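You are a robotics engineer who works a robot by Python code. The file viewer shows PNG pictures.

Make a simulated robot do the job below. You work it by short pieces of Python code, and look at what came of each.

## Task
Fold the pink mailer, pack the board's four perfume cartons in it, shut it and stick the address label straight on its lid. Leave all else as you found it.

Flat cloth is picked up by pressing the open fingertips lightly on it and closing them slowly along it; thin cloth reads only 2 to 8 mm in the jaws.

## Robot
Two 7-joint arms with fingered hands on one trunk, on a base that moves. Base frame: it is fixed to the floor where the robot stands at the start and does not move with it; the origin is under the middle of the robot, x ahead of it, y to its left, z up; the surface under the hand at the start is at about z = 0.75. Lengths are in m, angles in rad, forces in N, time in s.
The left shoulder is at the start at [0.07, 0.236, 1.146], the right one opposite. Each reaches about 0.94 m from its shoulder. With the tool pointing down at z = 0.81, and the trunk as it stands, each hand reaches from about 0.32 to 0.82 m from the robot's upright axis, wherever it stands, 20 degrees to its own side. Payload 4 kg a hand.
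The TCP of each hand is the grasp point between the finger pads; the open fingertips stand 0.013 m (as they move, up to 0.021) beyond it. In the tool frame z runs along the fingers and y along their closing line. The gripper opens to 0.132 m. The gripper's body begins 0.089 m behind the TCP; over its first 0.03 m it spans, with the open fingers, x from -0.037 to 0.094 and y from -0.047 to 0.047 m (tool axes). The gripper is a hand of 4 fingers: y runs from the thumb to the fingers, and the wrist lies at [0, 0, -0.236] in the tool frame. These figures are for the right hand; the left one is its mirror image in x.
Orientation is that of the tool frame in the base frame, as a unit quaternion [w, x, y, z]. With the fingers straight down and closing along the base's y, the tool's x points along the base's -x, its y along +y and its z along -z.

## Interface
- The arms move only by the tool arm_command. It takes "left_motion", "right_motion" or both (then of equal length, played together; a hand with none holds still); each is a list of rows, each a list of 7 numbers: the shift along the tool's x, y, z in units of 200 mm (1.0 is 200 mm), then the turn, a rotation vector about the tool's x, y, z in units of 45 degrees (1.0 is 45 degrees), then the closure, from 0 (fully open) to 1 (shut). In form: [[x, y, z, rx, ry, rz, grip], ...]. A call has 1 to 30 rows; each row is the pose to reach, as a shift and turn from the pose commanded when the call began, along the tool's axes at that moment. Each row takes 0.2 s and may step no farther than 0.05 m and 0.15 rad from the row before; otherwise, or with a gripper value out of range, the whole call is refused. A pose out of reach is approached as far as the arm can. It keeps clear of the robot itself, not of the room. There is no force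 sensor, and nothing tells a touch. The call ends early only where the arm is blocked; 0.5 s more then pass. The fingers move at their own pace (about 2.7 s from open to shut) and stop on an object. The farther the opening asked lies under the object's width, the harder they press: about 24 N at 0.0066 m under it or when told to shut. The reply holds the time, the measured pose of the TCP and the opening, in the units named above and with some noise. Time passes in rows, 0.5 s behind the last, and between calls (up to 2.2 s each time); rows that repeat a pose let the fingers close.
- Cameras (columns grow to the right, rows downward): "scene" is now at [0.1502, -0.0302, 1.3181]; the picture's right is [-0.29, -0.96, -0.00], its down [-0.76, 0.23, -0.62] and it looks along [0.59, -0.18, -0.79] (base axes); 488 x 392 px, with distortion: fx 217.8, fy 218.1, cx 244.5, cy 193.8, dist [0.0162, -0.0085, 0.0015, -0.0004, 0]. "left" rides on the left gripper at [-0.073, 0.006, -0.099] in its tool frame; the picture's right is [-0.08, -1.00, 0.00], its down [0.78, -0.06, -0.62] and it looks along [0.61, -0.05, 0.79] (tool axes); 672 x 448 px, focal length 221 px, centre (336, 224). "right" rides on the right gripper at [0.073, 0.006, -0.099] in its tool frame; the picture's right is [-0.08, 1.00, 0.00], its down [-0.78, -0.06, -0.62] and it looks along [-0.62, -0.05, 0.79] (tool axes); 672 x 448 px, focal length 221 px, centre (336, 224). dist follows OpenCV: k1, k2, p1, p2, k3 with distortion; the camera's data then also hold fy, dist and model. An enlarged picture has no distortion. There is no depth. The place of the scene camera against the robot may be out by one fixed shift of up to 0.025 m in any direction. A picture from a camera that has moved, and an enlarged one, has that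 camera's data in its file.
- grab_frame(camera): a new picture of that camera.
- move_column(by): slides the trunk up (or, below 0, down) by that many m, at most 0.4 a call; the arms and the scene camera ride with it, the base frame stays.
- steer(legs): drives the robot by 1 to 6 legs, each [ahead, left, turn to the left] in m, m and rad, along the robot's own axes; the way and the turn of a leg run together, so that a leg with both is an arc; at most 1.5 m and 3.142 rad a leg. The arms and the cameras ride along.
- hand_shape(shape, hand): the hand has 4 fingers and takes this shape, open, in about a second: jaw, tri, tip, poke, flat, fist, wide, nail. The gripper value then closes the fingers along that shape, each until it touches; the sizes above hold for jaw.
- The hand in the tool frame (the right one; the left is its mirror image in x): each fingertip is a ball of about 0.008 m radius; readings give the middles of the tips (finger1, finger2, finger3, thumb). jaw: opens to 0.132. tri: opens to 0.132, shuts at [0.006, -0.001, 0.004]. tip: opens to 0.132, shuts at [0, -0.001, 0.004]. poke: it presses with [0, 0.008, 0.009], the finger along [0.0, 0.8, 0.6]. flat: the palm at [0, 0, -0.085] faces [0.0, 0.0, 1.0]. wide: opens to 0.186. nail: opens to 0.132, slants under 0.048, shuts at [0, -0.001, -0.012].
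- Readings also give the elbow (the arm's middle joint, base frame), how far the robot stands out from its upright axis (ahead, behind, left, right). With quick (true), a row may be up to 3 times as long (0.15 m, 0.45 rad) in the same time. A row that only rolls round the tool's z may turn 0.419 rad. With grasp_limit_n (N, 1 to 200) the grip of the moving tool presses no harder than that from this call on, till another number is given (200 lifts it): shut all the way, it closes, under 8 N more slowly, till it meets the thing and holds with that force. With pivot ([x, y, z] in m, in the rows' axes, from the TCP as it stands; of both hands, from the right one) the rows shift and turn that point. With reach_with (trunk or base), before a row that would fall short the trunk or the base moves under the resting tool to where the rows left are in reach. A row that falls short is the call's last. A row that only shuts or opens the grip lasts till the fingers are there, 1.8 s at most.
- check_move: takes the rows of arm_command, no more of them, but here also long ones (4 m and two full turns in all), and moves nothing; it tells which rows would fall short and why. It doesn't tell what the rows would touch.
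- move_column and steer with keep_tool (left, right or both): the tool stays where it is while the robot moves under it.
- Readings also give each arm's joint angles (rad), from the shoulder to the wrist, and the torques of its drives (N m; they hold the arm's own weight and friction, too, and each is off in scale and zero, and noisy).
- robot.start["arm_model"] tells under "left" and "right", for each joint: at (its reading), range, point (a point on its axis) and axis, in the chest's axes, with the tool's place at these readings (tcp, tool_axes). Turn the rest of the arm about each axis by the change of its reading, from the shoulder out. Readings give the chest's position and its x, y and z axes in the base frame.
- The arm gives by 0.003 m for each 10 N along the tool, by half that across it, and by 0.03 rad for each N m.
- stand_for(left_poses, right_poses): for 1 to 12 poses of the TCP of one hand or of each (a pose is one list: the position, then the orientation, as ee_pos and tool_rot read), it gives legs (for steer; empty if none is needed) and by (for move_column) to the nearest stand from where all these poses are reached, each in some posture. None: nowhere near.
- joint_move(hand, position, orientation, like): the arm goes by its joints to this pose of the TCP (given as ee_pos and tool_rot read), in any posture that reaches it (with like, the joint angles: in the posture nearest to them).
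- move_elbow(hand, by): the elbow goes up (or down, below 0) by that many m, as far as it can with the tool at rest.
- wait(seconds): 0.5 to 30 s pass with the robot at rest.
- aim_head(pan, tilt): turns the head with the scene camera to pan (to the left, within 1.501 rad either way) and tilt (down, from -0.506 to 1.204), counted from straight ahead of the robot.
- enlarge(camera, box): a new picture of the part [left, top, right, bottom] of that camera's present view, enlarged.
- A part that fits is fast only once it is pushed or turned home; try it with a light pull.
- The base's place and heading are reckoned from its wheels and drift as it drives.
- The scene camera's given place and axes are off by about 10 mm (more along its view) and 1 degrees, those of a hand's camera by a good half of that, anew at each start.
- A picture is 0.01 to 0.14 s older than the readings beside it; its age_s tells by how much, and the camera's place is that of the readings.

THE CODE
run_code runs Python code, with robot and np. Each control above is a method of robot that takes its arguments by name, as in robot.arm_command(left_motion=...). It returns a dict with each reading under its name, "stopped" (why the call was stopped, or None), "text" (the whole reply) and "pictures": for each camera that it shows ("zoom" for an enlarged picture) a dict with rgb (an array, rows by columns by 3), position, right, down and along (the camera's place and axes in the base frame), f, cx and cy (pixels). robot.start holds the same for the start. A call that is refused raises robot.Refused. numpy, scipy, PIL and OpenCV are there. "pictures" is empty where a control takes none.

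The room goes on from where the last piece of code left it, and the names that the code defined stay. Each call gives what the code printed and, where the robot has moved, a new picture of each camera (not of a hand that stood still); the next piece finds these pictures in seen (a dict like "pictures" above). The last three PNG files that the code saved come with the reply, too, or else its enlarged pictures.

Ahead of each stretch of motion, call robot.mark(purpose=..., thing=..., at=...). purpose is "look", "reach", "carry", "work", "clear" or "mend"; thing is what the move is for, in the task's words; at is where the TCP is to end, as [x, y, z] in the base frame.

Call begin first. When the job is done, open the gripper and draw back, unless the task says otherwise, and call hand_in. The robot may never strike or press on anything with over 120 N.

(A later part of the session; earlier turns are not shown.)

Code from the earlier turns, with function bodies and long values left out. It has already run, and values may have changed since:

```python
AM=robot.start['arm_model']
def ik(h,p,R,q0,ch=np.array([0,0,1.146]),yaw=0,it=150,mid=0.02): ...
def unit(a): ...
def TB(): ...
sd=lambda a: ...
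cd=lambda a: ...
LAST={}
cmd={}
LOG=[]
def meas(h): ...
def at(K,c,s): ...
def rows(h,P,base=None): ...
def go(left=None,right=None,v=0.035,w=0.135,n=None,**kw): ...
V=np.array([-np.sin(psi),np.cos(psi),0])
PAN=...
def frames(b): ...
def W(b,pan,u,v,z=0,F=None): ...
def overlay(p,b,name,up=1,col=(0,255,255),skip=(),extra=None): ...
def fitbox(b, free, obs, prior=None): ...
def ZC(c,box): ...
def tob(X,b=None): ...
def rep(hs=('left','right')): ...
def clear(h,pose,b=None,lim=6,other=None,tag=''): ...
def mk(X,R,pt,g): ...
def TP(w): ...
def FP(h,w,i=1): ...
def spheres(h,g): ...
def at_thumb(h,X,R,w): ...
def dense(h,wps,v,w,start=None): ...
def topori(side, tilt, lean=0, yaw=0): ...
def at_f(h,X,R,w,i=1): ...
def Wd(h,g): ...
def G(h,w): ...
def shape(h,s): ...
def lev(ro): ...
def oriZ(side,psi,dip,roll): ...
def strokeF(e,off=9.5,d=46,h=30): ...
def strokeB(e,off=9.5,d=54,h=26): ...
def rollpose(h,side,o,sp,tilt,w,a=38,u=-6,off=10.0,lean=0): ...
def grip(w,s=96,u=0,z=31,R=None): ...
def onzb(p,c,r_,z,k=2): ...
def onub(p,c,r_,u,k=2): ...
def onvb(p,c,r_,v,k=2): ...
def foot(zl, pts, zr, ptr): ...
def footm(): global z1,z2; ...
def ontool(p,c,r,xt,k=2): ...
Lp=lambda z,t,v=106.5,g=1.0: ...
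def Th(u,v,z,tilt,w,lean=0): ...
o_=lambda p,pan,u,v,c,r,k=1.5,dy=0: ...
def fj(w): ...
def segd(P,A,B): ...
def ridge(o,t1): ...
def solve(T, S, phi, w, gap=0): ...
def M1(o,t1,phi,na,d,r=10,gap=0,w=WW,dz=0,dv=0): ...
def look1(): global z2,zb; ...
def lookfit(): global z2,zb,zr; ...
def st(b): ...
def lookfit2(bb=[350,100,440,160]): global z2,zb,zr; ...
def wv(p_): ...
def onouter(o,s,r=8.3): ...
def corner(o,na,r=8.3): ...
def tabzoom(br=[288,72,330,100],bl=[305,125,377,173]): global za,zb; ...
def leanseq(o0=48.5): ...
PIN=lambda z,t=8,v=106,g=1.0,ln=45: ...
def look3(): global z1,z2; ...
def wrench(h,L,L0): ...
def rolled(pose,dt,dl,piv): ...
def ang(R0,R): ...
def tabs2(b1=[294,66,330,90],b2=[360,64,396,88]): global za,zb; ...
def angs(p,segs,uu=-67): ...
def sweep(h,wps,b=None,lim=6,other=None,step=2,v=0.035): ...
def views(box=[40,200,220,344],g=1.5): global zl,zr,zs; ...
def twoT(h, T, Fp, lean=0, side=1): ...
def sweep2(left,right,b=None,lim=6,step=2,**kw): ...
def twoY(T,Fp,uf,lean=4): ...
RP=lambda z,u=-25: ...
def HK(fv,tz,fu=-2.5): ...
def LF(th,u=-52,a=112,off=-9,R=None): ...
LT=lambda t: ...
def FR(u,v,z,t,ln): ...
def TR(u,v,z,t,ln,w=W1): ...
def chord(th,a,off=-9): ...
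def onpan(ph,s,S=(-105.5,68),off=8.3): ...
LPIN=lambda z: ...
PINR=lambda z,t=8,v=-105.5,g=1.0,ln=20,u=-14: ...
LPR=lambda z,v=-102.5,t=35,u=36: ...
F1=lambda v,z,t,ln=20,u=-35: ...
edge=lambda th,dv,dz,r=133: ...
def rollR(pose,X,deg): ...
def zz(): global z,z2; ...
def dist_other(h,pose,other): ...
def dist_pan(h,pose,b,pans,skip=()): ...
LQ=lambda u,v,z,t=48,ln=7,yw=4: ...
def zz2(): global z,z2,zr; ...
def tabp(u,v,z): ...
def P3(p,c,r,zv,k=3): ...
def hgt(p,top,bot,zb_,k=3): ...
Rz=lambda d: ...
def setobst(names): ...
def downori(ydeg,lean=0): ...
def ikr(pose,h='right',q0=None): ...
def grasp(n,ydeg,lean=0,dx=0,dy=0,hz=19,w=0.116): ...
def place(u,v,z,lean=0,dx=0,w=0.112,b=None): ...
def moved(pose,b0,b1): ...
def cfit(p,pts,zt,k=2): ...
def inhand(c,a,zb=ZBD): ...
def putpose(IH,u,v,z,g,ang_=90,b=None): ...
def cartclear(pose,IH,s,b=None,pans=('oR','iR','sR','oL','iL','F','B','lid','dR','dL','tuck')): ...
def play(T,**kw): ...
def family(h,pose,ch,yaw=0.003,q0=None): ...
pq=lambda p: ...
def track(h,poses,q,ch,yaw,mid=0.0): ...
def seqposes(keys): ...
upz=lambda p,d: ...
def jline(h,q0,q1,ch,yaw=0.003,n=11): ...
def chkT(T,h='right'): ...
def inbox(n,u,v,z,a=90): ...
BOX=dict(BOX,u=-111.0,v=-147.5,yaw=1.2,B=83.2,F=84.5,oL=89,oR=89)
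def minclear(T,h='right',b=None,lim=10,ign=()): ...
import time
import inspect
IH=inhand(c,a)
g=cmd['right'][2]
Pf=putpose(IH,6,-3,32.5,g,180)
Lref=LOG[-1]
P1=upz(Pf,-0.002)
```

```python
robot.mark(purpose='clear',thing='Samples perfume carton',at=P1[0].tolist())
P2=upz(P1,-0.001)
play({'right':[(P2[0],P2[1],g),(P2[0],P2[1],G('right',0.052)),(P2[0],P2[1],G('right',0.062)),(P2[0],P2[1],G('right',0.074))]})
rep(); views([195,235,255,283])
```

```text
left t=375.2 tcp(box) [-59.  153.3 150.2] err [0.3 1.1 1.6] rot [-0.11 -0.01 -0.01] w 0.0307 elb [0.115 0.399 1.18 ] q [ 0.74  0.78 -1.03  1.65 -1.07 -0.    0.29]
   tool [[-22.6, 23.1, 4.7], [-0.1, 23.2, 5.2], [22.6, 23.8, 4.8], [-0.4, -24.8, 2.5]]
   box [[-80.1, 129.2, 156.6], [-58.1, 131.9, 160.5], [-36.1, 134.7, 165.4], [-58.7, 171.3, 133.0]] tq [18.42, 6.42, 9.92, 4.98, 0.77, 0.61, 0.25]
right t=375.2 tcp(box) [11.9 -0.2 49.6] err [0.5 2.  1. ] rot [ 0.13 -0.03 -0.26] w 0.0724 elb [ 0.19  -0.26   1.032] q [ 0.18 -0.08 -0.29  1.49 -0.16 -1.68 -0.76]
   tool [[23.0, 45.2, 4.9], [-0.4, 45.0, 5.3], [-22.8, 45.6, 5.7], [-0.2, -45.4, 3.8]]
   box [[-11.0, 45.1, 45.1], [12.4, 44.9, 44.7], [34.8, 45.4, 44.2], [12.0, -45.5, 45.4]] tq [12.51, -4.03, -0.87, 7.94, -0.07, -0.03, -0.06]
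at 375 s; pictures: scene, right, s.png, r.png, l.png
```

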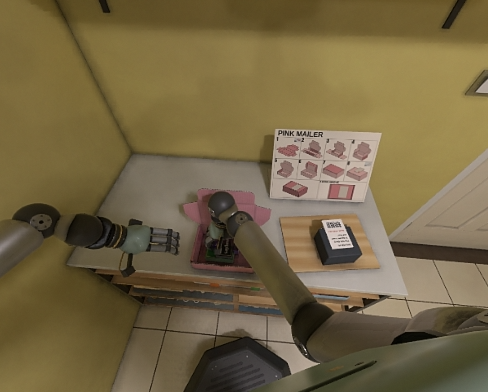

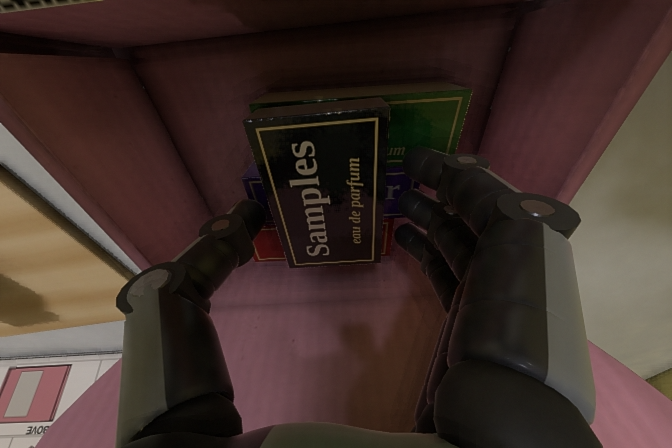

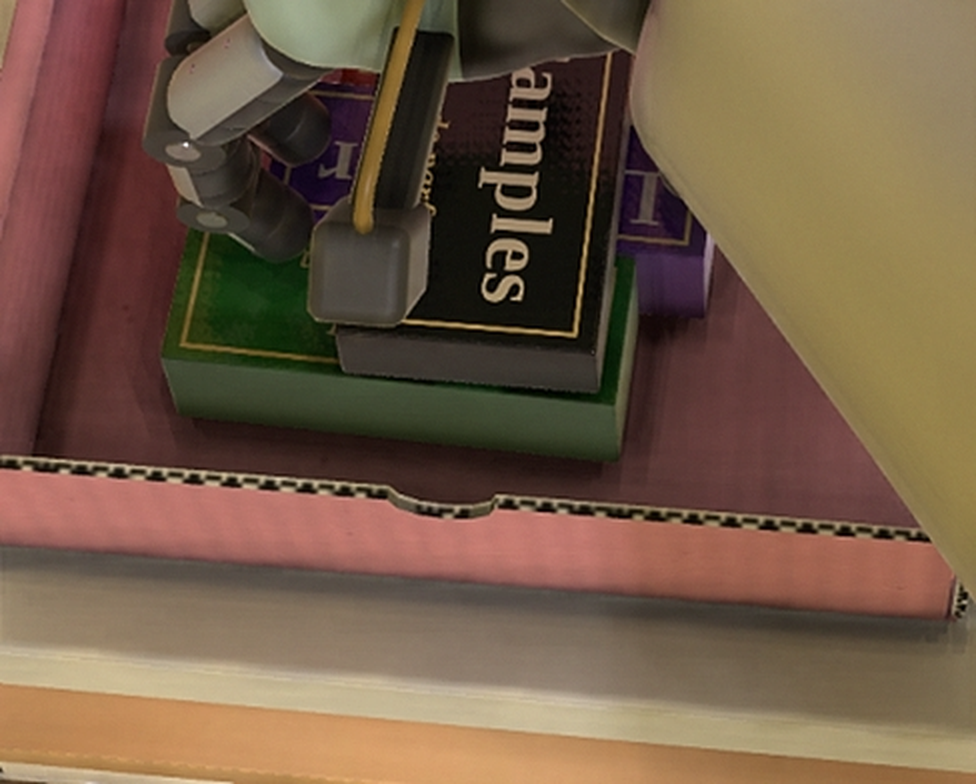

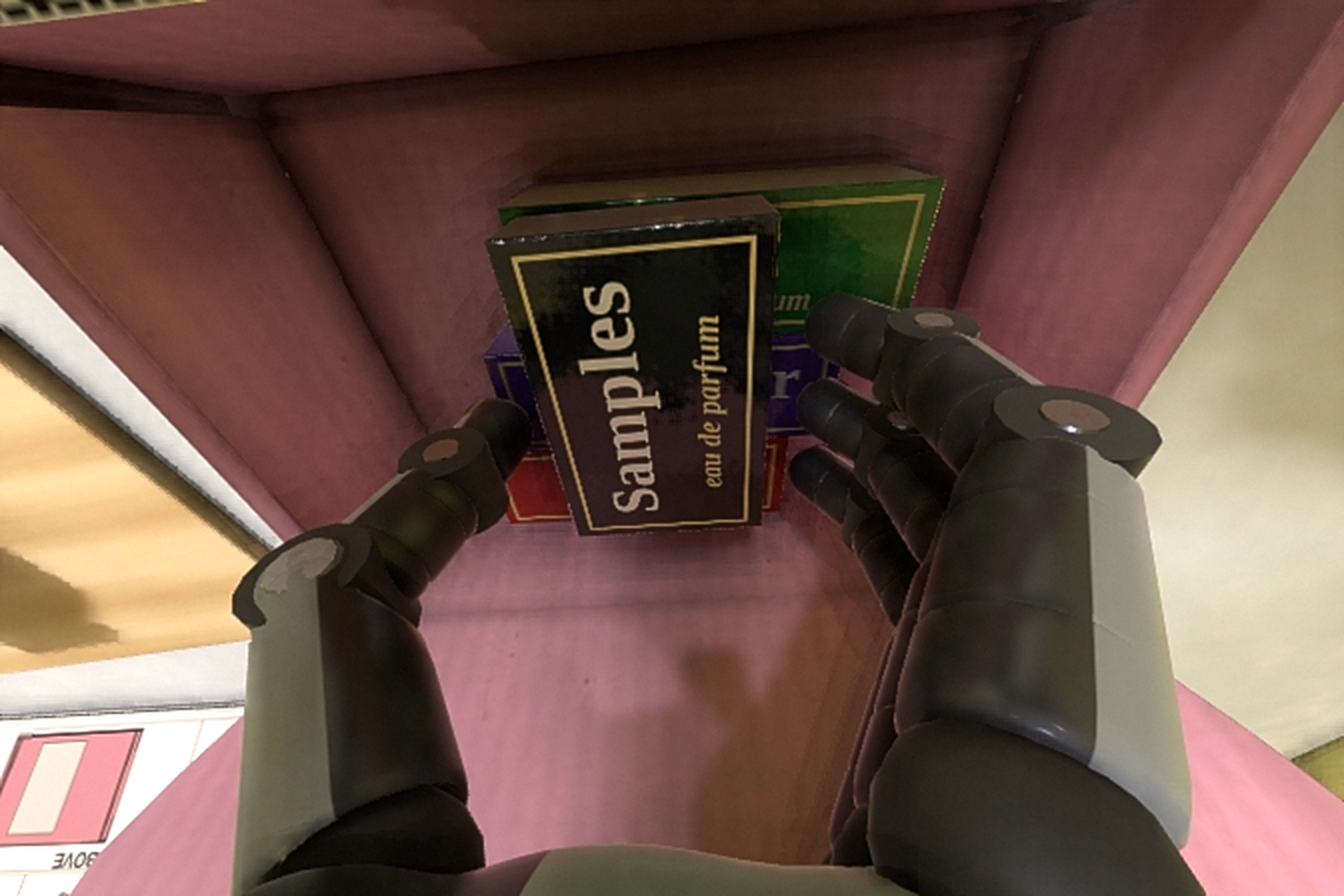

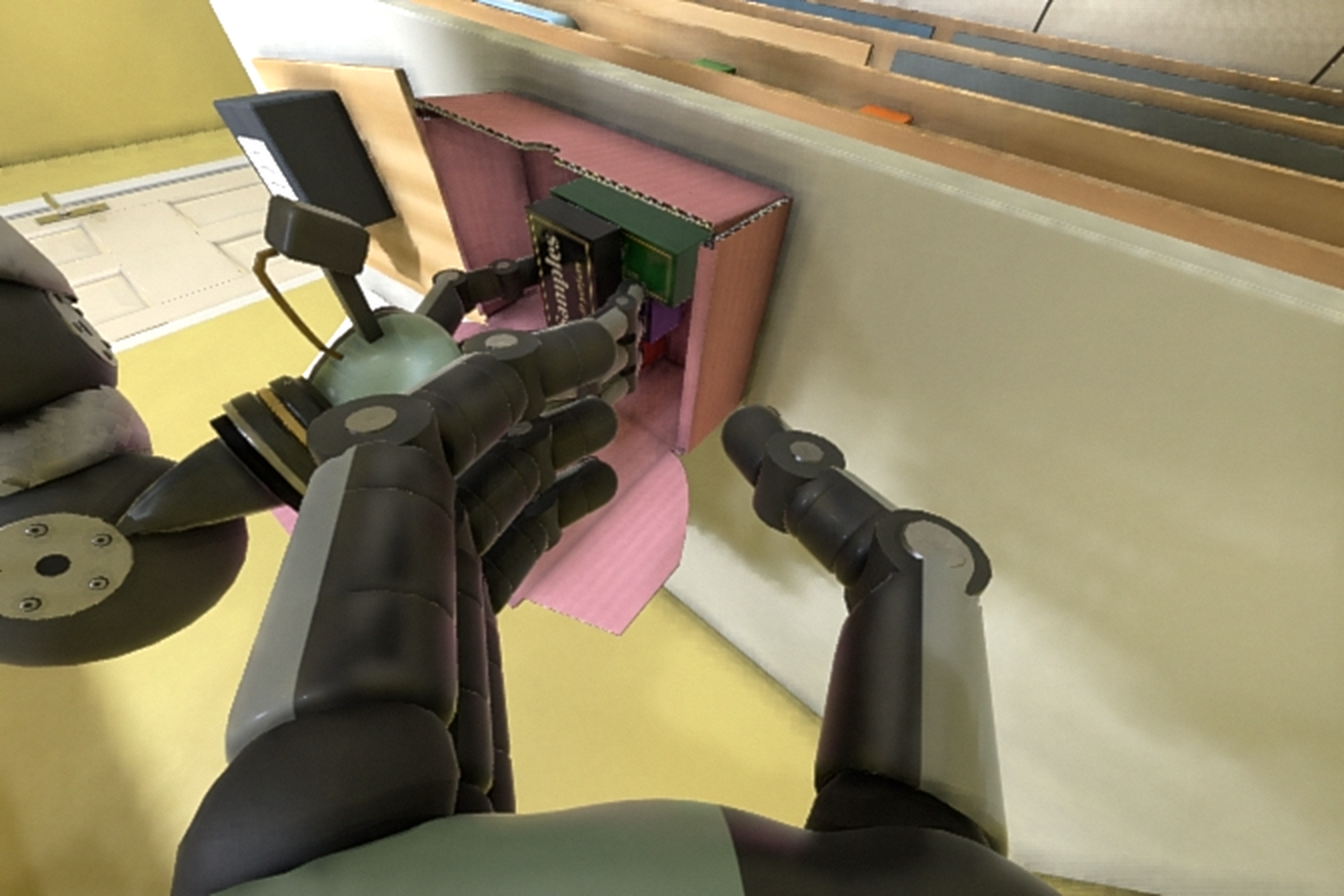

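```python
zc=ZC('scene',[265,122,387,207])
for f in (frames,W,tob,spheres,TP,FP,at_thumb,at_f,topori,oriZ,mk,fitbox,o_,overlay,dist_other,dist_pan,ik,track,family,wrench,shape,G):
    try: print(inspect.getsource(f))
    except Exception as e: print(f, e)
print({k:(v[0],v[1],v[2],np.array(v[3]).tolist()) for k,v in PAN.items() if k in('B','lid','dL','dR','tuck','F')})
```

```text
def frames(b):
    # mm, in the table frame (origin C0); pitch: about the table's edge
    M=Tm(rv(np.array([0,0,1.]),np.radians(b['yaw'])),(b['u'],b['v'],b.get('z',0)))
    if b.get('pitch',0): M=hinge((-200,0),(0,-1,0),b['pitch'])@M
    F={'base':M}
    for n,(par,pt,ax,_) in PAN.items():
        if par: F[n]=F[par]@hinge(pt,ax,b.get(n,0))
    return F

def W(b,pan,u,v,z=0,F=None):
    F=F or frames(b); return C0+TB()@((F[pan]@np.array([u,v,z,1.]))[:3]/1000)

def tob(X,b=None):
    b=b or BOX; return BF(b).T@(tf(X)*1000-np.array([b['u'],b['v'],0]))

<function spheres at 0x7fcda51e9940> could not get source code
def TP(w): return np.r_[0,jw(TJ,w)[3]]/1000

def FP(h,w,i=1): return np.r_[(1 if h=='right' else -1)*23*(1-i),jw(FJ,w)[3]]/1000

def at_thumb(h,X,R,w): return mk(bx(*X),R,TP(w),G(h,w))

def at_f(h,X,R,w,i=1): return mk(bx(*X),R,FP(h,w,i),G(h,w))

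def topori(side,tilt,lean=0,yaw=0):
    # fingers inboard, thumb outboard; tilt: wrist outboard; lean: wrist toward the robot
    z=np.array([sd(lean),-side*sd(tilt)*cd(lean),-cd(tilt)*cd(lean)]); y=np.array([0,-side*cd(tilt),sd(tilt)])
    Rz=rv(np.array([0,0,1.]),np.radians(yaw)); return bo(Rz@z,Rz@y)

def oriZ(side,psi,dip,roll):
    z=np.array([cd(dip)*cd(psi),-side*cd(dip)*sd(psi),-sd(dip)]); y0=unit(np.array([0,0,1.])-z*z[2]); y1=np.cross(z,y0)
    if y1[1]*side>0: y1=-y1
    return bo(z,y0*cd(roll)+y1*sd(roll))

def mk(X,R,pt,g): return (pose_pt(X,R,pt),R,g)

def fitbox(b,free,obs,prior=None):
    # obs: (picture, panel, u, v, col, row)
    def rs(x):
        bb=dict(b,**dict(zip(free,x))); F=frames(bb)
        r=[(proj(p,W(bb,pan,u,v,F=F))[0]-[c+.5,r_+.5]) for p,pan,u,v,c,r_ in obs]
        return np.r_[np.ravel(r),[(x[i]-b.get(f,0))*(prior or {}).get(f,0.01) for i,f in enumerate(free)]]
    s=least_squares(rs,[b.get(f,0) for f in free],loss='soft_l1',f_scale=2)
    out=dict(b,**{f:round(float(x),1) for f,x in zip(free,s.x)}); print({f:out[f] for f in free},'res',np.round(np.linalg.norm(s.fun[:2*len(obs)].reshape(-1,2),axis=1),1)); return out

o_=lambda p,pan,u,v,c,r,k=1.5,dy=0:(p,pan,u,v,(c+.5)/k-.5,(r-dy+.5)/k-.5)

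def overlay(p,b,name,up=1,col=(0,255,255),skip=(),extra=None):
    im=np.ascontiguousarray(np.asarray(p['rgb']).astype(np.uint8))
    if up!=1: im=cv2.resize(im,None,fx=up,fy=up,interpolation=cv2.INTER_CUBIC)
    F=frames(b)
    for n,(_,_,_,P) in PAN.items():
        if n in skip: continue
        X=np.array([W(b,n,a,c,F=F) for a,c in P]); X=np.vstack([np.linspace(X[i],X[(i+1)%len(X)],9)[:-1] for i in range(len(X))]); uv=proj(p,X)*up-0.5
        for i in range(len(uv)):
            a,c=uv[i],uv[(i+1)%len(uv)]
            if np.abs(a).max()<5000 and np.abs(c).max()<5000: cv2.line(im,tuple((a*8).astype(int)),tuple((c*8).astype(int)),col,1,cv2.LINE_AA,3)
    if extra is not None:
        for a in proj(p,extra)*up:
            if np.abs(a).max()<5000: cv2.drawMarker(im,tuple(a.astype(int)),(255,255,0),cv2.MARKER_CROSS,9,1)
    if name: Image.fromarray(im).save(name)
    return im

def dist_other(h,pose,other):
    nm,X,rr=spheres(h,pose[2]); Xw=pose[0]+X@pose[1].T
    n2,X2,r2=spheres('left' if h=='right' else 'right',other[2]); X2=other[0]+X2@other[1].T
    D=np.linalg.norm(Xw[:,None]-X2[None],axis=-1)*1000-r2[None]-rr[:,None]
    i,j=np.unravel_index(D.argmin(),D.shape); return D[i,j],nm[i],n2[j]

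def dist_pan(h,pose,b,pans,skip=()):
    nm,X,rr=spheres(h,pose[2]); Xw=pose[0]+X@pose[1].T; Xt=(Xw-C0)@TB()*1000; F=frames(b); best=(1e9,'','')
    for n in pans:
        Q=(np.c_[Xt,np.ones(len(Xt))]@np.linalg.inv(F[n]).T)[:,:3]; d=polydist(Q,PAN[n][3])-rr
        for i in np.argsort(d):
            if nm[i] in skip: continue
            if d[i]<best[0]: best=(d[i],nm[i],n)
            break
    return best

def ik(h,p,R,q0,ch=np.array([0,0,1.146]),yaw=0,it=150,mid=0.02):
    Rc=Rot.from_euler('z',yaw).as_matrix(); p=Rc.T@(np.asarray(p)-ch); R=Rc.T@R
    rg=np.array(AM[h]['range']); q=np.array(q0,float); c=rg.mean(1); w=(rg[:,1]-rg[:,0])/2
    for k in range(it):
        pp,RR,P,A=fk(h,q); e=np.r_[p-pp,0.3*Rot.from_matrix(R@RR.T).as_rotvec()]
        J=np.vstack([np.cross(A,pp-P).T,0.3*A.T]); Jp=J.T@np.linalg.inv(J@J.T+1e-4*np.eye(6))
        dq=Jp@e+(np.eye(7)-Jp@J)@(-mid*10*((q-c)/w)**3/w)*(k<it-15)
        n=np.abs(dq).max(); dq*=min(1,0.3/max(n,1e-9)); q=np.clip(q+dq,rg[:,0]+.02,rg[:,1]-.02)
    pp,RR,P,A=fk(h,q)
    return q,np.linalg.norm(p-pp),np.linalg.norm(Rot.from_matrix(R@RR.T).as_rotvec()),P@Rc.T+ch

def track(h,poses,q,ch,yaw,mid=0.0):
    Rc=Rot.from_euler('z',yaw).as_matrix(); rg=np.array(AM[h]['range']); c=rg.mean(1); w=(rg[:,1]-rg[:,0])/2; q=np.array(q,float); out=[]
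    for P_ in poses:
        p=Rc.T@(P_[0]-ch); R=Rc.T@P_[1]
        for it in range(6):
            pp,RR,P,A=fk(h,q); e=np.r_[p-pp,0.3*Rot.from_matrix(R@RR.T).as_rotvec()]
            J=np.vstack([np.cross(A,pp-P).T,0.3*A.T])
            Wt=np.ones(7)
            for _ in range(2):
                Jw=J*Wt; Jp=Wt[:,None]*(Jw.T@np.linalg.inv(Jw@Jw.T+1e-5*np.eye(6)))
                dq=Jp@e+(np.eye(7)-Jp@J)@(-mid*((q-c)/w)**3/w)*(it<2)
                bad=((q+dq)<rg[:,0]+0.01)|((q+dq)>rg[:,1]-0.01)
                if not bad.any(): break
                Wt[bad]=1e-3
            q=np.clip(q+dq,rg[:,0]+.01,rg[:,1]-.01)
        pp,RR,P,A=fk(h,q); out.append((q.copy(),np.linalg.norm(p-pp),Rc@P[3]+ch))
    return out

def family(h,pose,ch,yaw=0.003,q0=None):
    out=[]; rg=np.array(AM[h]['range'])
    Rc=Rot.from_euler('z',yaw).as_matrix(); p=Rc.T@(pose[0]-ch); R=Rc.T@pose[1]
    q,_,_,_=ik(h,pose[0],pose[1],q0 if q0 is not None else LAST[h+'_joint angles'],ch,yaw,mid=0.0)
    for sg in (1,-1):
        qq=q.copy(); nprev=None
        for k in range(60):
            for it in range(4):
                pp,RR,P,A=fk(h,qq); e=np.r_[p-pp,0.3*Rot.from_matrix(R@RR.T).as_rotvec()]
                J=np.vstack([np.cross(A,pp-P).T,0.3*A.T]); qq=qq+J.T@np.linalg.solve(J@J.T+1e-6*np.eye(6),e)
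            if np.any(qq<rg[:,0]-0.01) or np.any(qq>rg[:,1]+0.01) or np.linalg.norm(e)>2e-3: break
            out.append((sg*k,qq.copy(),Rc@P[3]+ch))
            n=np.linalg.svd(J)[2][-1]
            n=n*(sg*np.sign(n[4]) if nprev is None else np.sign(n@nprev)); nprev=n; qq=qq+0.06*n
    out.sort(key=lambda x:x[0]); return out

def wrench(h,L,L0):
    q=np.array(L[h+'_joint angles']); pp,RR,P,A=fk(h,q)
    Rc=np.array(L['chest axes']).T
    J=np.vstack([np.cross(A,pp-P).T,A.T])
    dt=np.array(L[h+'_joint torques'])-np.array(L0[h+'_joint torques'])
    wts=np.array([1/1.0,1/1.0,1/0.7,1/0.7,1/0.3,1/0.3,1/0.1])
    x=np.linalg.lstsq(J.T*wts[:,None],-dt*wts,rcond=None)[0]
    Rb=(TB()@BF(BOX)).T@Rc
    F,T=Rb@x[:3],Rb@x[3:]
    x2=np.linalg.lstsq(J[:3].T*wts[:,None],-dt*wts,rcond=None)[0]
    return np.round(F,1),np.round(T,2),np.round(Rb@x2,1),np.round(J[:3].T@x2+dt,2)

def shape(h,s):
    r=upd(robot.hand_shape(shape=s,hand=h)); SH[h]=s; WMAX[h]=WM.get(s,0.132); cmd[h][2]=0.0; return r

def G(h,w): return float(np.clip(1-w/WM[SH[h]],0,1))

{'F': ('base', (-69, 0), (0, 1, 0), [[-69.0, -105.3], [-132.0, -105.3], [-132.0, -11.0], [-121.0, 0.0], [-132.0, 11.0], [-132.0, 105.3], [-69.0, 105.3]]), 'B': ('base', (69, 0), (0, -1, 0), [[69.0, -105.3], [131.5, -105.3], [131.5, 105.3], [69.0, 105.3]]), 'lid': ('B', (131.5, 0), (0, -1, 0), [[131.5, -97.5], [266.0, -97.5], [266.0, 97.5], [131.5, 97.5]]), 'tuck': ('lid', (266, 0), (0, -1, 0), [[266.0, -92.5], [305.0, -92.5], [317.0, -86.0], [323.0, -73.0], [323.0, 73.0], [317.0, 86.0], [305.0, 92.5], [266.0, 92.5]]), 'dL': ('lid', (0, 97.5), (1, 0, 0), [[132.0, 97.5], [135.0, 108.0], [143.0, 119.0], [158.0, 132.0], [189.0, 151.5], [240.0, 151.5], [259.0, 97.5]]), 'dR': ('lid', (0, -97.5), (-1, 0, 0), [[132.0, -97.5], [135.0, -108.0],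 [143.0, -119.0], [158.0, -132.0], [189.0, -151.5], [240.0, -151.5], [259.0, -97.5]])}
at 375 s; pictures: 990_zoom.png
```

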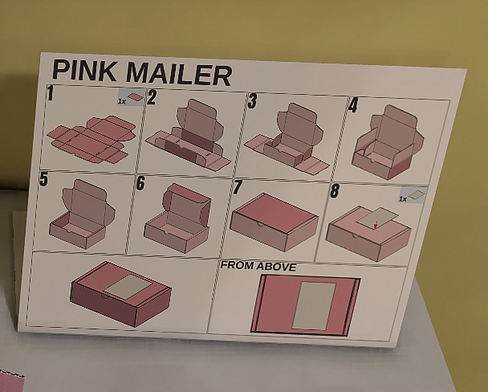

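```python
inbox('samp',6,-2,32,0); setobst(['rose','lav','lily','samp'])
print({h:np.round(AM[h]['range'],2).tolist() for h in('left','right')})
nm,X,rr=spheres('right',1.0); print([(n,np.round(x*1000).astype(int).tolist(),round(float(r),1)) for n,x,r in zip(nm,X,rr)])
def panpose(b,pan,X,z,y,g,pt=(0,-0.001,0.0045)):
    F=frames(b); Rw=TB()@F[pan][:3,:3]; z=unit(np.array(z,float)); y=np.array(y,float); y=unit(y-z*(y@z)); R=Rw@np.c_[np.cross(y,z),y,z]
    return (W(b,pan,*X,F=F)-R@np.array(pt),R,g)
def tuckp(b,w,back=0,gam=20,l=27,v=-66):
    p=panpose(b,'tuck',(266+l,v,0),(-sd(gam),cd(gam),0),(0,0,-1),G('right',w)); return (p[0]-p[1][:,2]*back/1000,p[1],p[2])
def flapp(h,b,w,back=0,gam=40,s=85,hh=33):
    sg=1 if h=='left' else -1
    p=panpose(b,'dL' if sg>0 else 'dR',(131.5+s,sg*(97.5+hh),0),(-cd(gam),-sg*sd(gam),0),(0,0,1),G(h,w)); return (p[0]-p[1][:,2]*back/1000,p[1],p[2])
for be in (0,45,90,105,115):
    b=dict(BOX,tuck=be); clear('right',tuckp(b,0.002),b,10,tag='tuck%d'%be)
for al,ld in ((0,0.8),(45,0.8),(90,0.8),(100,0.8),(100,20),(98,41),(98,47)):
    b=dict(BOX,tuck=55,dL=al,dR=al,lid=ld)
    for h in('left','right'): clear(h,flapp(h,b,0.002),b,10,tag='%s a%d l%d'%(h,al,ld))
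```

```text
{'left': [[-1.15, 2.97], [-0.4, 2.57], [-2.57, 2.57], [0.03, 2.51], [-1.47, 1.47], [-2.01, 2.01], [-3.0, 3.0]], 'right': [[-1.15, 2.97], [-0.4, 2.57], [-2.57, 2.57], [0.03, 2.51], [-1.47, 1.47], [-2.01, 2.01], [-3.0, 3.0]]}
[('f1p', [23, 30, -88], 11.0), ('f1p', [23, 32, -81], 10.9), ('f1p', [23, 33, -74], 10.9), ('f1p', [23, 35, -67], 10.8), ('f1p', [23, 36, -61], 10.7), ('f1p', [23, 38, -54], 10.6), ('f1p', [23, 39, -47], 10.6), ('f1m', [23, 41, -40], 10.5), ('f1m', [23, 38, -33], 10.2), ('f1m', [23, 35, -27], 9.9), ('f1m', [23, 32, -20], 9.6), ('f1m', [23, 29, -14], 9.3), ('f1d', [23, 26, -7], 9.0), ('f1d', [23, 22, -4], 8.8), ('f1d', [23, 17, -1], 8.5), ('f1d', [23, 12, 2], 8.2), ('f1T', [23, 8, 5], 8.0), ('f2p', [0, 30, -88], 11.0), ('f2p', [0, 32, -81], 10.9), ('f2p', [0, 33, -74], 10.9), ('f2p', [0, 35, -67], 10.8), ('f2p', [0, 36, -61], 10.7), ('f2p', [0, 38, -54], 10.6), ('f2p', [0, 39, -47], 10.6), ('f2m', [0, 41, -40], 10.5), ('f2m', [0, 38, -33], 10.2), ('f2m', [0, 35, -27], 9.9), ('f2m', [0, 32, -20], 9.6), ('f2m', [0, 29, -14], 9.3), ('f2d', [0, 26, -7], 9.0), ('f2d', [0, 22, -4], 8.8), ('f2d', [0, 17, -1], 8.5), ('f2d', [0, 12, 2], 8.2), ('f2T', [0, 8, 5], 8.0), ('f3p', [-23, 30, -88], 11.0), ('f3p', [-23, 32, -81], 10.9), ('f3p', [-23, 33, -74], 10.9), ('f3p', [-23, 35, -67], 10.8), ('f3p', [-23, 36, -61], 10.7), ('f3p', [-23, 38, -54], 10.6), ('f3p', [-23, 39, -47], 10.6), ('f3m', [-23, 41, -40], 10.5), ('f3m', [-23, 38, -33], 10.2), ('f3m', [-23, 35, -27], 9.9), ('f3m', [-23, 32, -20], 9.6), ('f3m', [-23, 29, -14], 9.3), ('f3d', [-23, 26, -7], 9.0), ('f3d', [-23, 22, -4], 8.8), ('f3d', [-23, 17, -1], 8.5), ('f3d', [-23, 12, 2], 8.2), ('f3T', [-23, 8, 5], 8.0), ('thp', [0, -30, -88], 13.0), ('thp', [0, -32, -81], 12.9), ('thp', [0, -34, -74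], 12.7), ('thp', [0, -36, -67], 12.6), ('thp', [0, -38, -61], 12.4), ('thp', [0, -40, -54], 12.3), ('thp', [0, -42, -47], 12.1), ('thm', [0, -44, -40], 12.0), ('thm', [0, -39, -34], 11.6), ('thm', [0, -35, -29], 11.2), ('thm', [0, -30, -23], 10.8), ('thm', [0, -26, -18], 10.4), ('thd', [0, -21, -12], 10.0), ('thd', [0, -18, -8], 9.8), ('thd', [0, -16, -4], 9.5), ('thd', [0, -13, 0], 9.2), ('thT', [0, -10, 4], 9.0), ('palm', [-20, -26, -105], 20.0), ('palm', [-20, -26, -125], 20.0), ('palm', [-20, 0, -105], 20.0), ('palm', [-20, 0, -125], 20.0), ('palm', [-20, 26, -105], 20.0), ('palm', [-20, 26, -125], 20.0), ('palm', [0, -26, -105], 20.0), ('palm', [0, -26, -125], 20.0), ('palm', [0, 0, -105], 20.0), ('palm', [0, 0, -125], 20.0), ('palm', [0, 26, -105], 20.0), ('palm', [0, 26, -125], 20.0), ('palm', [20, -26, -105], 20.0), ('palm', [20, -26, -125], 20.0), ('palm', [20, 0, -105], 20.0), ('palm', [20, 0, -125], 20.0), ('palm', [20, 26, -105], 20.0), ('palm', [20, 26, -125], 20.0), ('fin', [-44, 0, -100], 11.0), ('fin', [-44, 0, -125], 11.0), ('cuff', [0, 0, -150], 38.0), ('cuff', [0, 0, -170], 38.0), ('wrist', [0, 0, -236], 55.0), ('cam', [80, 6, -107], 19.0), ('cam', [55, 6, -112], 9.0)]
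tuck0 [94, -70, 223] f3T-lid:2 f1T-tuck:0 f2T-tuck:0 f3T-tuck:0 thT-tuck:1
tuck45 [73, -70, 217] f3T-lid:2 f1T-tuck:0 f2T-tuck:0 f3T-tuck:0 thT-tuck:1
tuck90 [62, -70, 198] f3T-lid:2 f1T-tuck:0 f2T-tuck:0 f3T-tuck:0 thT-tuck:1
tuck105 [62, -70, 191] f3T-lid:2 f1T-tuck:0 f2T-tuck:0 f3T-tuck:0 thT-tuck:1
tuck115 [63, -70, 186] f3T-lid:2 thm-lid:8 f1T-tuck:0 f2T-tuck:0 f3T-tuck:0 thT-tuck:1 thm-dR:8
left a0 l0 [84, 133, 149] f3T-lid:10 f1T-dL:2 f2T-dL:2 f3T-dL:2 thT-dL:-1
right a0 l0 [84, -133, 149] f3T-lid:10 f1T-dR:2 f2T-dR:2 f3T-dR:2 thT-dR:-1
left a45 l0 [59, 122, 152] f3T-lid:10 f1T-dL:2 f2T-dL:2 f3T-dL:2 thT-dL:-1
right a45 l0 [59, -122, 152] f3T-lid:10 f1T-dR:2 f2T-dR:2 f3T-dR:2 thT-dR:-1
left a90 l0 [50, 96, 153] f3T-lid:6 f3p-tuck:8 f1T-dL:2 f2T-dL:2 f3T-dL:2 thT-dL:-1
right a90 l0 [50, -96, 153] f3T-lid:6 f3p-tuck:8 f1T-dR:2 f2T-dR:2 f3T-dR:2 thT-dR:-1
left a100 l0 [51, 89, 153] f3T-lid:4 f3p-tuck:2 f1T-dL:2 f2T-dL:2 f3T-dL:2 thT-dL:-1
right a100 l0 [51, -89, 153] f3T-lid:4 f3p-tuck:2 f1T-dR:2 f2T-dR:2 f3T-dR:2 thT-dR:-1
left a100 l20 [22, 89, 139] f3T-lid:4 f3p-tuck:2 f1T-dL:2 f2T-dL:2 f3T-dL:2 thT-dL:-1
right a100 l20 [22, -89, 139] f3T-lid:4 f3p-tuck:2 f1T-dR:2 f2T-dR:2 f3T-dR:2 thT-dR:-1
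left a98 l41 [-3, 91, 115] f3T-lid:5 f3p-tuck:4 f1T-dL:2 f2T-dL:2 f3T-dL:2 thT-dL:-1
right a98 l41 [-3, -91, 115] f3T-lid:5 f3p-tuck:4 f1T-dR:2 f2T-dR:2 f3T-dR:2 thT-dR:-1
left a98 l47 [-8, 91, 106] f3T-lid:5 f3p-tuck:4 f1T-dL:2 f2T-dL:2 f3T-dL:2 thT-dL:-1
right a98 l47 [-8, -91, 106] f3T-lid:5 f3p-tuck:4 f1T-dR:2 f2T-dR:2 f3T-dR:2 thT-dR:-1
at 375 s; pictures: none, as the robot has not moved
```

```python
def tuckp(b,w,back=0,gam=20,l=28,v=-66):
    p=panpose(b,'tuck',(266+l,v,-1),(-sd(gam),cd(gam),0),(0,0,-1),G('right',w)); return (p[0]-p[1][:,2]*back/1000,p[1],p[2])
def flapp(h,b,w,back=0,gam=44,s=85,hh=33):
    sg=1 if h=='left' else -1
    p=panpose(b,'dL' if sg>0 else 'dR',(131.5+s,sg*(97.5+hh),-1),(-cd(gam),-sg*sd(gam),0),(0,0,1),G(h,w)); return (p[0]-p[1][:,2]*back/1000,p[1],p[2])
def densify(h,wps,start=None,v=0.02,w=0.1):
    K,c_=dense(h,wps,v,w,start); return [at(K,c_,s) for s in np.linspace(0,c_[-1],int(c_[-1])+2)]
def show(h,wps,ch=None,every=5,mid=0.02):
    P=densify(h,wps); ch=np.array(LAST['chest position']) if ch is None else ch
    o=track(h,P,LAST[h+'_joint angles'],ch,0.26,mid)
    for i,(q,e,el) in enumerate(o):
        if i%every==0 or e>0.002: print(i,np.round(tob(P[i][0])).astype(int),np.round(q,2),'e%.3f'%e,'elb',np.round(el,2),'V%.3f'%(el@V))
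bt=lambda be:dict(BOX,tuck=be)
bf_=lambda al,ld:dict(BOX,tuck=55,dL=al,dR=al,lid=ld)
pr=cmd['right']
wR=[upz(pr,0.08),tuckp(bt(0),0.03,50),tuckp(bt(0),0.03)]+[tuckp(bt(x),0.002) for x in (0,30,60,90,110)]+[tuckp(bt(70),0.03,50),flapp('right',bf_(0,.8),0.03,50)]+[flapp('right',bf_(a_,l_),0.002) for a_,l_ in((0,.8),(30,.8),(60,.8),(98,.8),(98,20),(98,42))]+[flapp('right',bf_(92,42),0.02,50)]
show('right',wR,every=6)
wL=[flapp('left',bf_(0,.8),0.03,50)]+[flapp('left',bf_(a_,l_),0.002) for a_,l_ in((0,.8),(30,.8),(60,.8),(98,.8),(98,20),(98,42))]+[flapp('left',bf_(92,42),0.02,50)]
show('left',wL)
```

```text
.066 elb [ 0.44 -0.19  1.37] V-0.142
38 [ 70 -70 216] [ 2.96  2.36  2.56  2.15 -0.79 -0.05  1.38] e0.323 elb [ 0.15 -0.55  1.11] V-0.528
39 [ 68 -70 214] [ 2.95  2.33  2.56  1.81 -0.49  0.33  1.27] e0.215 elb [ 0.15 -0.56  1.11] V-0.535
40 [ 66 -70 212] [ 2.93  2.35  2.56  1.8  -0.45  0.35  1.16] e0.211 elb [ 0.15 -0.55  1.11] V-0.532
41 [ 65 -70 209] [ 2.92  2.37  2.56  1.79 -0.42  0.37  1.04] e0.209 elb [ 0.14 -0.55  1.11] V-0.529
42 [ 64 -70 206] [ 2.91  2.39  2.56  1.77 -0.4   0.4   0.93] e0.210 elb [ 0.13 -0.54  1.1 ] V-0.525
43 [ 63 -70 203] [ 2.96  2.38  2.56  1.73 -0.34  0.43  0.79] e0.162 elb [ 0.15 -0.54  1.1 ] V-0.522
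44 [ 62 -70 201] [ 2.94  2.41  2.56  1.71 -0.33  0.48  0.68] e0.169 elb [ 0.14 -0.54  1.1 ] V-0.517
45 [ 61 -70 198] [ 2.93  2.45  2.56  1.68 -0.34  0.52  0.56] e0.181 elb [ 0.13 -0.53  1.09] V-0.510
46 [ 61 -70 195] [ 2.96  2.45  2.56  1.64 -0.32  0.57  0.44] e0.158 elb [ 0.14 -0.52  1.09] V-0.505
47 [ 61 -70 192] [ 2.94  2.49  2.56  1.61 -0.35  0.63  0.33] e0.178 elb [ 0.13 -0.51  1.08] V-0.497
48 [ 62 -70 189] [ 2.93  2.53  2.56  1.58 -0.4   0.69  0.21] e0.199 elb [ 0.12 -0.51  1.07] V-0.488
49 [ 60 -77 193] [ 2.95  2.46  2.56  1.61 -0.32  0.64  0.33] e0.160 elb [ 0.14 -0.52  1.08] V-0.503
50 [ 58 -83 197] [ 2.95  2.41  2.56  1.65 -0.26  0.59  0.46] e0.140 elb [ 0.14 -0.54  1.1 ] V-0.518
51 [ 56 -90 201] [ 2.95  2.35  2.56  1.69 -0.22  0.55  0.6 ] e0.122 elb [ 0.15 -0.55  1.11] V-0.531
52 [ 54 -97 205] [ 2.95  2.29  2.56  1.73 -0.18  0.52  0.73] e0.107 elb [ 0.15 -0.56  1.12] V-0.543
53 [  53 -104  209] [ 2.93  2.25  2.56  1.76 -0.18  0.49  0.85] e0.111 elb [ 0.16 -0.58  1.13] V-0.554
54 [  51 -110  212] [ 2.95  2.18  2.56  1.79 -0.14  0.47  0.98] e0.088 elb [ 0.17 -0.59  1.15] V-0.564
55 [  49 -117  216] [ 2.93  2.14  2.56  1.82 -0.15  0.45  1.1 ] e0.096 elb [ 0.17 -0.6   1.16] V-0.573
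56 [  51 -120  215] [ 2.92  2.15  2.56  1.8  -0.24  0.49  1.01] e0.133 elb [ 0.16 -0.59  1.16] V-0.571
57 [  53 -122  214] [ 2.9   2.17  2.56  1.78 -0.33  0.54  0.93] e0.166 elb [ 0.16 -0.59  1.16] V-0.570
58 [  55 -124  212] [ 2.89  2.18  2.56  1.76 -0.41  0.57  0.85] e0.195 elb [ 0.15 -0.59  1.15] V-0.570
59 [  56 -127  211] [ 2.87  2.18  2.56  1.74 -0.47  0.61  0.78] e0.219 elb [ 0.15 -0.59  1.15] V-0.571
60 [  58 -129  209] [ 2.86  2.17  2.56  1.72 -0.52  0.64  0.72] e0.238 elb [ 0.15 -0.59  1.16] V-0.572
61 [  60 -131  208] [ 2.96  1.81  2.56  1.98 -0.11  0.7   0.79] e0.132 elb [ 0.2  -0.64  1.26] V-0.610
62 [  62 -134  206] [2.94 1.78 2.56 2.07 0.1  0.59 0.76] e0.136 elb [ 0.2  -0.64  1.27] V-0.613
63 [  64 -136  205] [ 2.93  1.81  2.56  1.8  -0.08  0.68  0.52] e0.093 elb [ 0.2  -0.64  1.26] V-0.611
64 [  66 -139  203] [2.96 1.77 2.56 1.84 0.01 0.62 0.51] e0.077 elb [ 0.21 -0.64  1.28] V-0.613
65 [  67 -141  202] [ 2.96  2.    2.56  1.65 -0.63  0.84  0.43] e0.199 elb [ 0.19 -0.62  1.2 ] V-0.592
66 [  69 -143  200] [ 2.96  1.52  2.56  1.55 -0.01  1.12  0.43] e0.220 elb [ 0.22 -0.65  1.36] V-0.617
67 [  71 -146  199] [ 2.96  2.33  2.56  1.59 -1.46  0.39 -0.45] e0.437 elb [ 0.15 -0.55  1.11] V-0.534
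68 [  73 -148  197] [2.96 1.28 2.56 2.5  0.1  1.16 0.4 ] e0.448 elb [ 0.24 -0.63  1.44] V-0.602
69 [  75 -151  196] [2.96 1.45 2.56 2.2  0.63 1.15 1.09] e0.359 elb [ 0.23 -0.65  1.38] V-0.615
70 [  77 -153  194] [ 2.96  1.51  2.53  1.99 -0.44  1.41 -0.47] e0.317 elb [ 0.22 -0.65  1.36] V-0.617
71 [  79 -155  193] [ 2.95  1.68  2.53  1.95 -0.1   0.45 -0.27] e0.098 elb [ 0.21 -0.65  1.31] V-0.617
72 [  80 -158  191] [ 2.94  1.65  2.53  1.97 -0.1   0.41 -0.35] e0.101 elb [ 0.21 -0.65  1.32] V-0.618
73 [  82 -160  190] [ 2.94  1.63  2.52  1.99 -0.09  0.38 -0.45] e0.104 elb [ 0.22 -0.65  1.32] V-0.619
74 [  84 -163  188] [ 2.93  1.61  2.52  2.   -0.09  0.35 -0.54] e0.107 elb [ 0.22 -0.65  1.33] V-0.619
75 [  86 -165  187] [ 2.93  1.59  2.52  2.01 -0.09  0.32 -0.63] e0.109 elb [ 0.22 -0.65  1.34] V-0.619
76 [  88 -167  185] [ 2.92  1.57  2.52  2.03 -0.08  0.28 -0.73] e0.110 elb [ 0.22 -0.65  1.34] V-0.619
77 [  88 -161  177] [ 2.92  1.61  2.52  2.03 -0.09  0.24 -0.79] e0.113 elb [ 0.22 -0.65  1.33] V-0.619
78 [  86 -148  164] [ 2.92  1.68  2.52  2.03 -0.11  0.19 -0.84] e0.117 elb [ 0.21 -0.65  1.31] V-0.618
79 [  85 -136  151] [ 2.92  1.75  2.52  2.02 -0.14  0.15 -0.89] e0.120 elb [ 0.2  -0.64  1.28] V-0.615
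80 [  82 -133  149] [ 2.92  1.79  2.52  2.02 -0.13  0.09 -0.86] e0.113 elb [ 0.2  -0.64  1.27] V-0.614
81 [  79 -132  150] [ 2.92  1.81  2.52  2.04 -0.11  0.02 -0.81] e0.104 elb [ 0.2  -0.64  1.26] V-0.612
82 [  75 -131  150] [ 2.92  1.84  2.51  2.06 -0.09 -0.06 -0.77] e0.096 elb [ 0.2  -0.64  1.25] V-0.610
83 [  72 -130  150] [ 2.91  1.87  2.51  2.08 -0.06 -0.15 -0.74] e0.088 elb [ 0.19 -0.63  1.24] V-0.608
84 [  68 -129  151] [ 2.91  1.91  2.51  2.1  -0.04 -0.24 -0.71] e0.081 elb [ 0.19 -0.63  1.23] V-0.605
85 [  66 -127  151] [ 2.9   1.98  2.55  2.12 -0.07 -0.35 -0.68] e0.070 elb [ 0.18 -0.62  1.21] V-0.598
86 [  63 -124  151] [ 2.9   2.03  2.55  2.14 -0.03 -0.46 -0.69] e0.066 elb [ 0.17 -0.61  1.19] V-0.591
87 [  61 -122  152] [ 2.89  2.11  2.54  2.16  0.03 -0.58 -0.72] e0.062 elb [ 0.16 -0.6   1.17] V-0.581
88 [  58 -119  152] [ 2.88  2.2   2.53  2.18  0.11 -0.71 -0.79] e0.058 elb [ 0.15 -0.59  1.15] V-0.565
89 [  56 -117  152] [ 2.87  2.33  2.52  2.2   0.23 -0.84 -0.93] e0.055 elb [ 0.13 -0.56  1.12] V-0.542
90 [  54 -114  152] [ 2.87  2.48  2.51  2.2   0.42 -0.95 -1.15] e0.053 elb [ 0.11 -0.52  1.08] V-0.508
91 [  53 -110  152] [ 2.96  2.54  2.5   2.13  0.25 -1.2  -0.96] e0.084 elb [ 0.13 -0.5   1.07] V-0.482
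92 [  53 -107  152] [ 2.94  2.52  2.49  2.18  0.5  -1.07 -1.1 ] e0.038 elb [ 0.13 -0.51  1.07] V-0.489
93 [  52 -103  153] [ 2.93  2.56  2.56  2.22  0.25 -1.36 -0.87] e0.093 elb [ 0.12 -0.5   1.07] V-0.482
94 [  52 -100  153] [ 2.92  2.56  2.21  2.35  1.45 -0.97 -1.76] e0.124 elb [ 0.11 -0.5   1.07] V-0.480
95 [ 51 -96 153] [ 2.92  2.54  2.26  2.34  1.42 -1.02 -1.67] e0.125 elb [ 0.11 -0.5   1.07] V-0.484
96 [ 50 -93 153] [ 2.92  2.53  2.27  2.32  1.39 -1.02 -1.55] e0.127 elb [ 0.11 -0.5   1.07] V-0.488
97 [ 44 -92 150] [ 2.92  2.52  2.23  2.29  1.36 -0.94 -1.47] e0.120 elb [ 0.11 -0.51  1.07] V-0.491
98 [ 36 -92 146] [ 2.91  2.5   2.19  2.25  1.33 -0.84 -1.4 ] e0.110 elb [ 0.11 -0.51  1.07] V-0.494
99 [ 27 -92 142] [ 2.91  2.49  2.16  2.21  1.3  -0.73 -1.33] e0.102 elb [ 0.11 -0.51  1.08] V-0.497
100 [ 19 -92 137] [ 2.9   2.48  2.13  2.16  1.28 -0.62 -1.26] e0.097 elb [ 0.11 -0.52  1.08] V-0.501
101 [ 13 -92 130] [ 2.89  2.47  2.11  2.11  1.26 -0.52 -1.2 ] e0.094 elb [ 0.11 -0.52  1.08] V-0.504
102 [  6 -92 123] [ 2.88  2.47  2.15  2.04  1.15 -0.44 -1.11] e0.084 elb [ 0.11 -0.52  1.08] V-0.507
103 [  0 -92 116] [ 2.88  2.46  2.12  2.    1.19 -0.33 -1.09] e0.091 elb [ 0.1  -0.52  1.08] V-0.509
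104 [-14 -92 115] [ 2.87  2.45  2.09  1.99  1.22 -0.26 -1.1 ] e0.092 elb [ 0.1  -0.53  1.09] V-0.512
105 [-33 -93 118] [ 2.95  2.45  2.01  1.96  1.21 -0.3  -1.09] e0.071 elb [ 0.12 -0.52  1.08] V-0.505
106 [-53 -94 122] [ 2.94  2.44  1.99  1.97  1.2  -0.28 -1.12] e0.067 elb [ 0.12 -0.53  1.09] V-0.508
0 [-59 152 149] [ 0.74  0.76 -1.04  1.64 -1.07 -0.    0.29] e0.000 elb [0.12 0.4  1.18] V0.412
5 [-11 157 161] [ 0.94  0.63 -1.17  1.33 -1.13  0.23 -0.28] e0.000 elb [0.18 0.38 1.2 ] V0.395
10 [ 38 163 172] [ 1.19  0.39 -1.46  0.85 -1.21  0.55 -0.9 ] e0.000 elb [0.26 0.32 1.24] V0.346
15 [ 86 168 184] [ 1.35  0.03 -2.29  0.35 -0.74  1.32 -1.03] e0.000 elb [0.32 0.21 1.27] V0.245
20 [ 78 132 150] [ 1.23  0.19 -1.64  0.61 -1.09  0.67 -1.23] e0.000 elb [0.3  0.26 1.25] V0.288
25 [ 63 124 151] [ 0.92  0.54 -1.19  1.37 -0.91 -0.06 -0.68] e0.000 elb [0.2  0.35 1.18] V0.371
30 [ 53 110 152] [ 0.76  0.56 -1.15  1.68 -0.73 -0.61 -0.27] e0.000 elb [0.16 0.35 1.15] V0.367
35 [ 50  92 153] [ 0.68  0.39 -1.16  1.72 -0.63 -1.17  0.04] e0.000 elb [0.17 0.3  1.12] V0.315
40 [ 12  92 130] [ 1.16  0.22 -2.53  1.68  1.09 -1.19 -0.19] e0.000 elb [0.27 0.27 1.2 ] V0.300
45 [-53  94 122] [ 0.44  0.5  -1.85  1.62  1.24 -0.37 -0.95] e0.000 elb [0.08 0.31 1.07] V0.313
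at 375 s; pictures: none, as the robot has not moved
```

```python
print([ (k,LAST[k]) for k in LAST if k not in('text','pictures') and ('stand' in k or 'base' in k or 'chest' in k or 'column' in k or 'trunk' in k)])
print(LAST['text'][-1500:])
```

```text
[('trunk travel left (down, up)', [-0.844, 0.096]), ('stands out', [0.561, 0.288, 0.544, 0.296]), ('chest position', [-0.0145, -0.1084, 1.3647]), ('chest axes', [[0.966, 0.2585, -0.0031], [-0.2585, 0.966, -0.001], [0.0027, 0.0017, 1.0]])]
Traceback (most recent call last):
  File "code335", line 2, in <module>
    print(LAST['text'][-1500:])
          ~~~~^^^^^^^^
KeyError: 'text'
at 375 s; pictures: none, as the robot has not moved
```

```python
RG=np.array(AM['right']['range'])
def evalst(h,P,ch,yaw,q0,mid=0.01):
    q,e,er,_=ik(h,P[0][0],P[0][1],q0,ch,yaw,it=40,mid=0.0)
    o=track(h,P,q,ch,yaw,mid); Q=np.array([x[0] for x in o]); E=np.array([x[1] for x in o]); EL=np.array([x[2] for x in o])
    mg=np.minimum(Q-RG[:,0],RG[:,1]-Q).min(0)
    return E.max(),mg,(EL@V).max(),Q,EL
PR=densify('right',wR,v=0.025,w=0.12); PL=densify('left',wL,v=0.025,w=0.12)
t0=time.time()
for (x,y,yaw) in ((-0.02,-0.108,0.26),(-0.02,-0.108,0.1),(0.0,-0.06,0.0),(0.02,-0.03,-0.09),(0.03,-0.08,0.05)):
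  for z in (1.36,1.28,1.2):
    ch=np.array([x+0.005,y,z])
    r=evalst('right',PR,ch,yaw,LAST['right_joint angles']); l=evalst('left',PL,ch,yaw,LAST['left_joint angles'])
    print((x,y,yaw,z),'R e%.3f'%r[0],np.round(r[1],2),'| L e%.3f'%l[0],np.round(l[1],2),'V%.3f'%l[2])
print(time.time()-t0)
```

```text
(-0.02, -0.108, 0.26, 1.36) R e0.622 [0.01 0.01 0.01 0.01 0.01 0.01 0.01] | L e0.000 [1.6  0.39 0.07 0.29 0.04 0.67 1.68] V0.413
(-0.02, -0.108, 0.26, 1.28) R e0.755 [0.86 0.01 0.01 0.01 0.01 0.01 0.01] | L e0.000 [1.46 0.43 0.31 0.35 0.03 0.71 1.55] V0.428
(-0.02, -0.108, 0.26, 1.2) R e1.016 [0.01 0.01 0.03 0.01 0.01 0.01 0.87] | L e0.000 [1.32 0.46 0.01 0.28 0.02 0.15 1.44] V0.438
(-0.02, -0.108, 0.1, 1.36) R e1.137 [0.01 0.01 0.01 0.01 0.01 0.01 0.01] | L e0.687 [0.01 0.31 0.19 0.09 0.01 0.01 0.01] V0.436
(-0.02, -0.108, 0.1, 1.28) R e0.835 [0.01 0.01 0.01 0.01 0.01 0.01 0.01] | L e0.010 [1.42 0.54 0.01 0.39 0.02 0.07 0.96] V0.450
(-0.02, -0.108, 0.1, 1.2) R e0.607 [1.39 0.01 0.84 0.01 0.02 0.01 0.29] | L e0.067 [0.82 0.01 0.01 0.08 0.01 0.92 0.02] V0.459
(0.0, -0.06, 0.0, 1.36) R e0.708 [0.6  0.01 0.01 0.02 0.01 0.03 0.55] | L e0.012 [1.6  0.52 0.02 0.52 0.07 0.03 0.98] V0.490
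(0.0, -0.06, 0.0, 1.28) R e1.089 [0.01 0.01 0.01 0.01 0.01 0.01 0.01] | L e0.079 [1.15 0.02 0.01 0.32 0.01 0.95 0.16] V0.504
(0.0, -0.06, 0.0, 1.2) R e0.956 [0.01 0.01 0.01 0.01 0.01 0.01 0.01] | L e0.071 [0.9  0.02 0.01 0.1  0.01 1.03 0.04] V0.512
(0.02, -0.03, -0.09, 1.36) R e1.083 [0.01 0.01 0.01 0.01 0.01 0.01 0.01] | L e0.258 [1.48 0.07 0.01 0.4  0.27 0.01 1.42] V0.526
(0.02, -0.03, -0.09, 1.28) R e1.211 [0.01 0.01 0.01 0.01 0.01 0.01 0.01] | L e0.086 [1.17 0.12 0.01 0.23 0.01 0.96 0.15] V0.540
(0.02, -0.03, -0.09, 1.2) R e0.278 [0.48 0.09 0.01 0.01 0.11 1.1  0.09] | L e0.087 [0.89 0.2  0.13 0.05 0.01 1.08 0.2 ] V0.547
(0.03, -0.08, 0.05, 1.36) R e1.100 [0.88 0.01 0.01 0.01 0.01 0.01 0.01] | L e0.021 [1.58 0.52 0.01 0.47 0.03 0.02 1.01] V0.482
(0.03, -0.08, 0.05, 1.28) R e0.944 [0.72 0.01 0.01 0.01 0.01 0.01 0.01] | L e0.137 [1.18 0.11 0.01 0.33 0.07 0.58 0.24] V0.496
(0.03, -0.08, 0.05, 1.2) R e1.021 [0.01 0.01 0.01 0.01 0.01 0.01 0.02] | L e0.084 [0.96 0.29 0.13 0.05 0.01 0.87 0.39] V0.504
11.467011213302612
at 375 s; pictures: none, as the robot has not moved
```

```python
def chkW(h,wps):
    r=robot.check_move(**{h+'_motion':rows(h,wps)}); print(h,r['text'][:700].split('\nAt ')[0]); return r
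for gam in (20,45,60):
    wR=[upz(pr,0.08),tuckp(bt(0),0.03,50,gam),tuckp(bt(0),0.03,0,gam)]+[tuckp(bt(x),0.002,0,gam) for x in (30,60,90,110)]+[tuckp(bt(70),0.03,50,gam),flapp('right',bf_(0,.8),0.03,45)]+[flapp('right',bf_(a_,l_),0.002) for a_,l_ in((0,.8),(30,.8),(60,.8),(98,.8),(98,20),(98,42))]+[flapp('right',bf_(92,42),0.02,50)]
    print(gam); r=chkW('right',wR)
r=chkW('left',wL)
```

```text
20
right right hand would fall short: row 2, 3, 4, 5, 6, 7, 8, 9, 10, 11, 12, 13, 14, 15, 16 (row 2: the arm would meet the robot's body; short by 0.149 m and 1.606 rad; another posture of the arm reaches the last pose; with reach_with the robot looks for a place from which the rows are in reach)
right fingertips at the last pose, as now bent (base frame): [[0.424, -0.097, 0.853], [0.428, -0.098, 0.876], [0.432, -0.099, 0.898], [0.416, -0.188, 0.874]]
45
right right hand would fall short: row 2, 3, 4, 5, 6, 7, 8, 9, 10, 11, 12, 13, 14, 15, 16 (row 2: joint 6 at its end (1 is at the shoulder); short by 0.144 m and 1.344 rad; another posture of the arm reaches the last pose; with reach_with the robot looks for a place from which the rows are in reach)
right fingertips at the last pose, as now bent (base frame): [[0.424, -0.097, 0.853], [0.428, -0.098, 0.876], [0.432, -0.099, 0.898], [0.416, -0.188, 0.874]]
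60
right right hand would fall short: row 2, 3, 4, 5, 6, 7, 8, 9, 10, 11, 12, 13, 15, 16 (row 2: joint 6 at its end (1 is at the shoulder); short by 0.141 m and 1.239 rad; another posture of the arm reaches the last pose; with reach_with the robot looks for a place from which the rows are in reach)
right fingertips at the last pose, as now bent (base frame): [[0.424, -0.097, 0.853], [0.428, -0.098, 0.876], [0.432, -0.099, 0.898], [0.416, -0.188, 0.874]]
left every row is in reach
left fingertips at the last pose, as now bent (base frame): [[0.434, 0.023, 0.853], [0.438, 0.023, 0.875], [0.442, 0.023, 0.898], [0.439, 0.071, 0.875]]
at 375 s; pictures: scene
```

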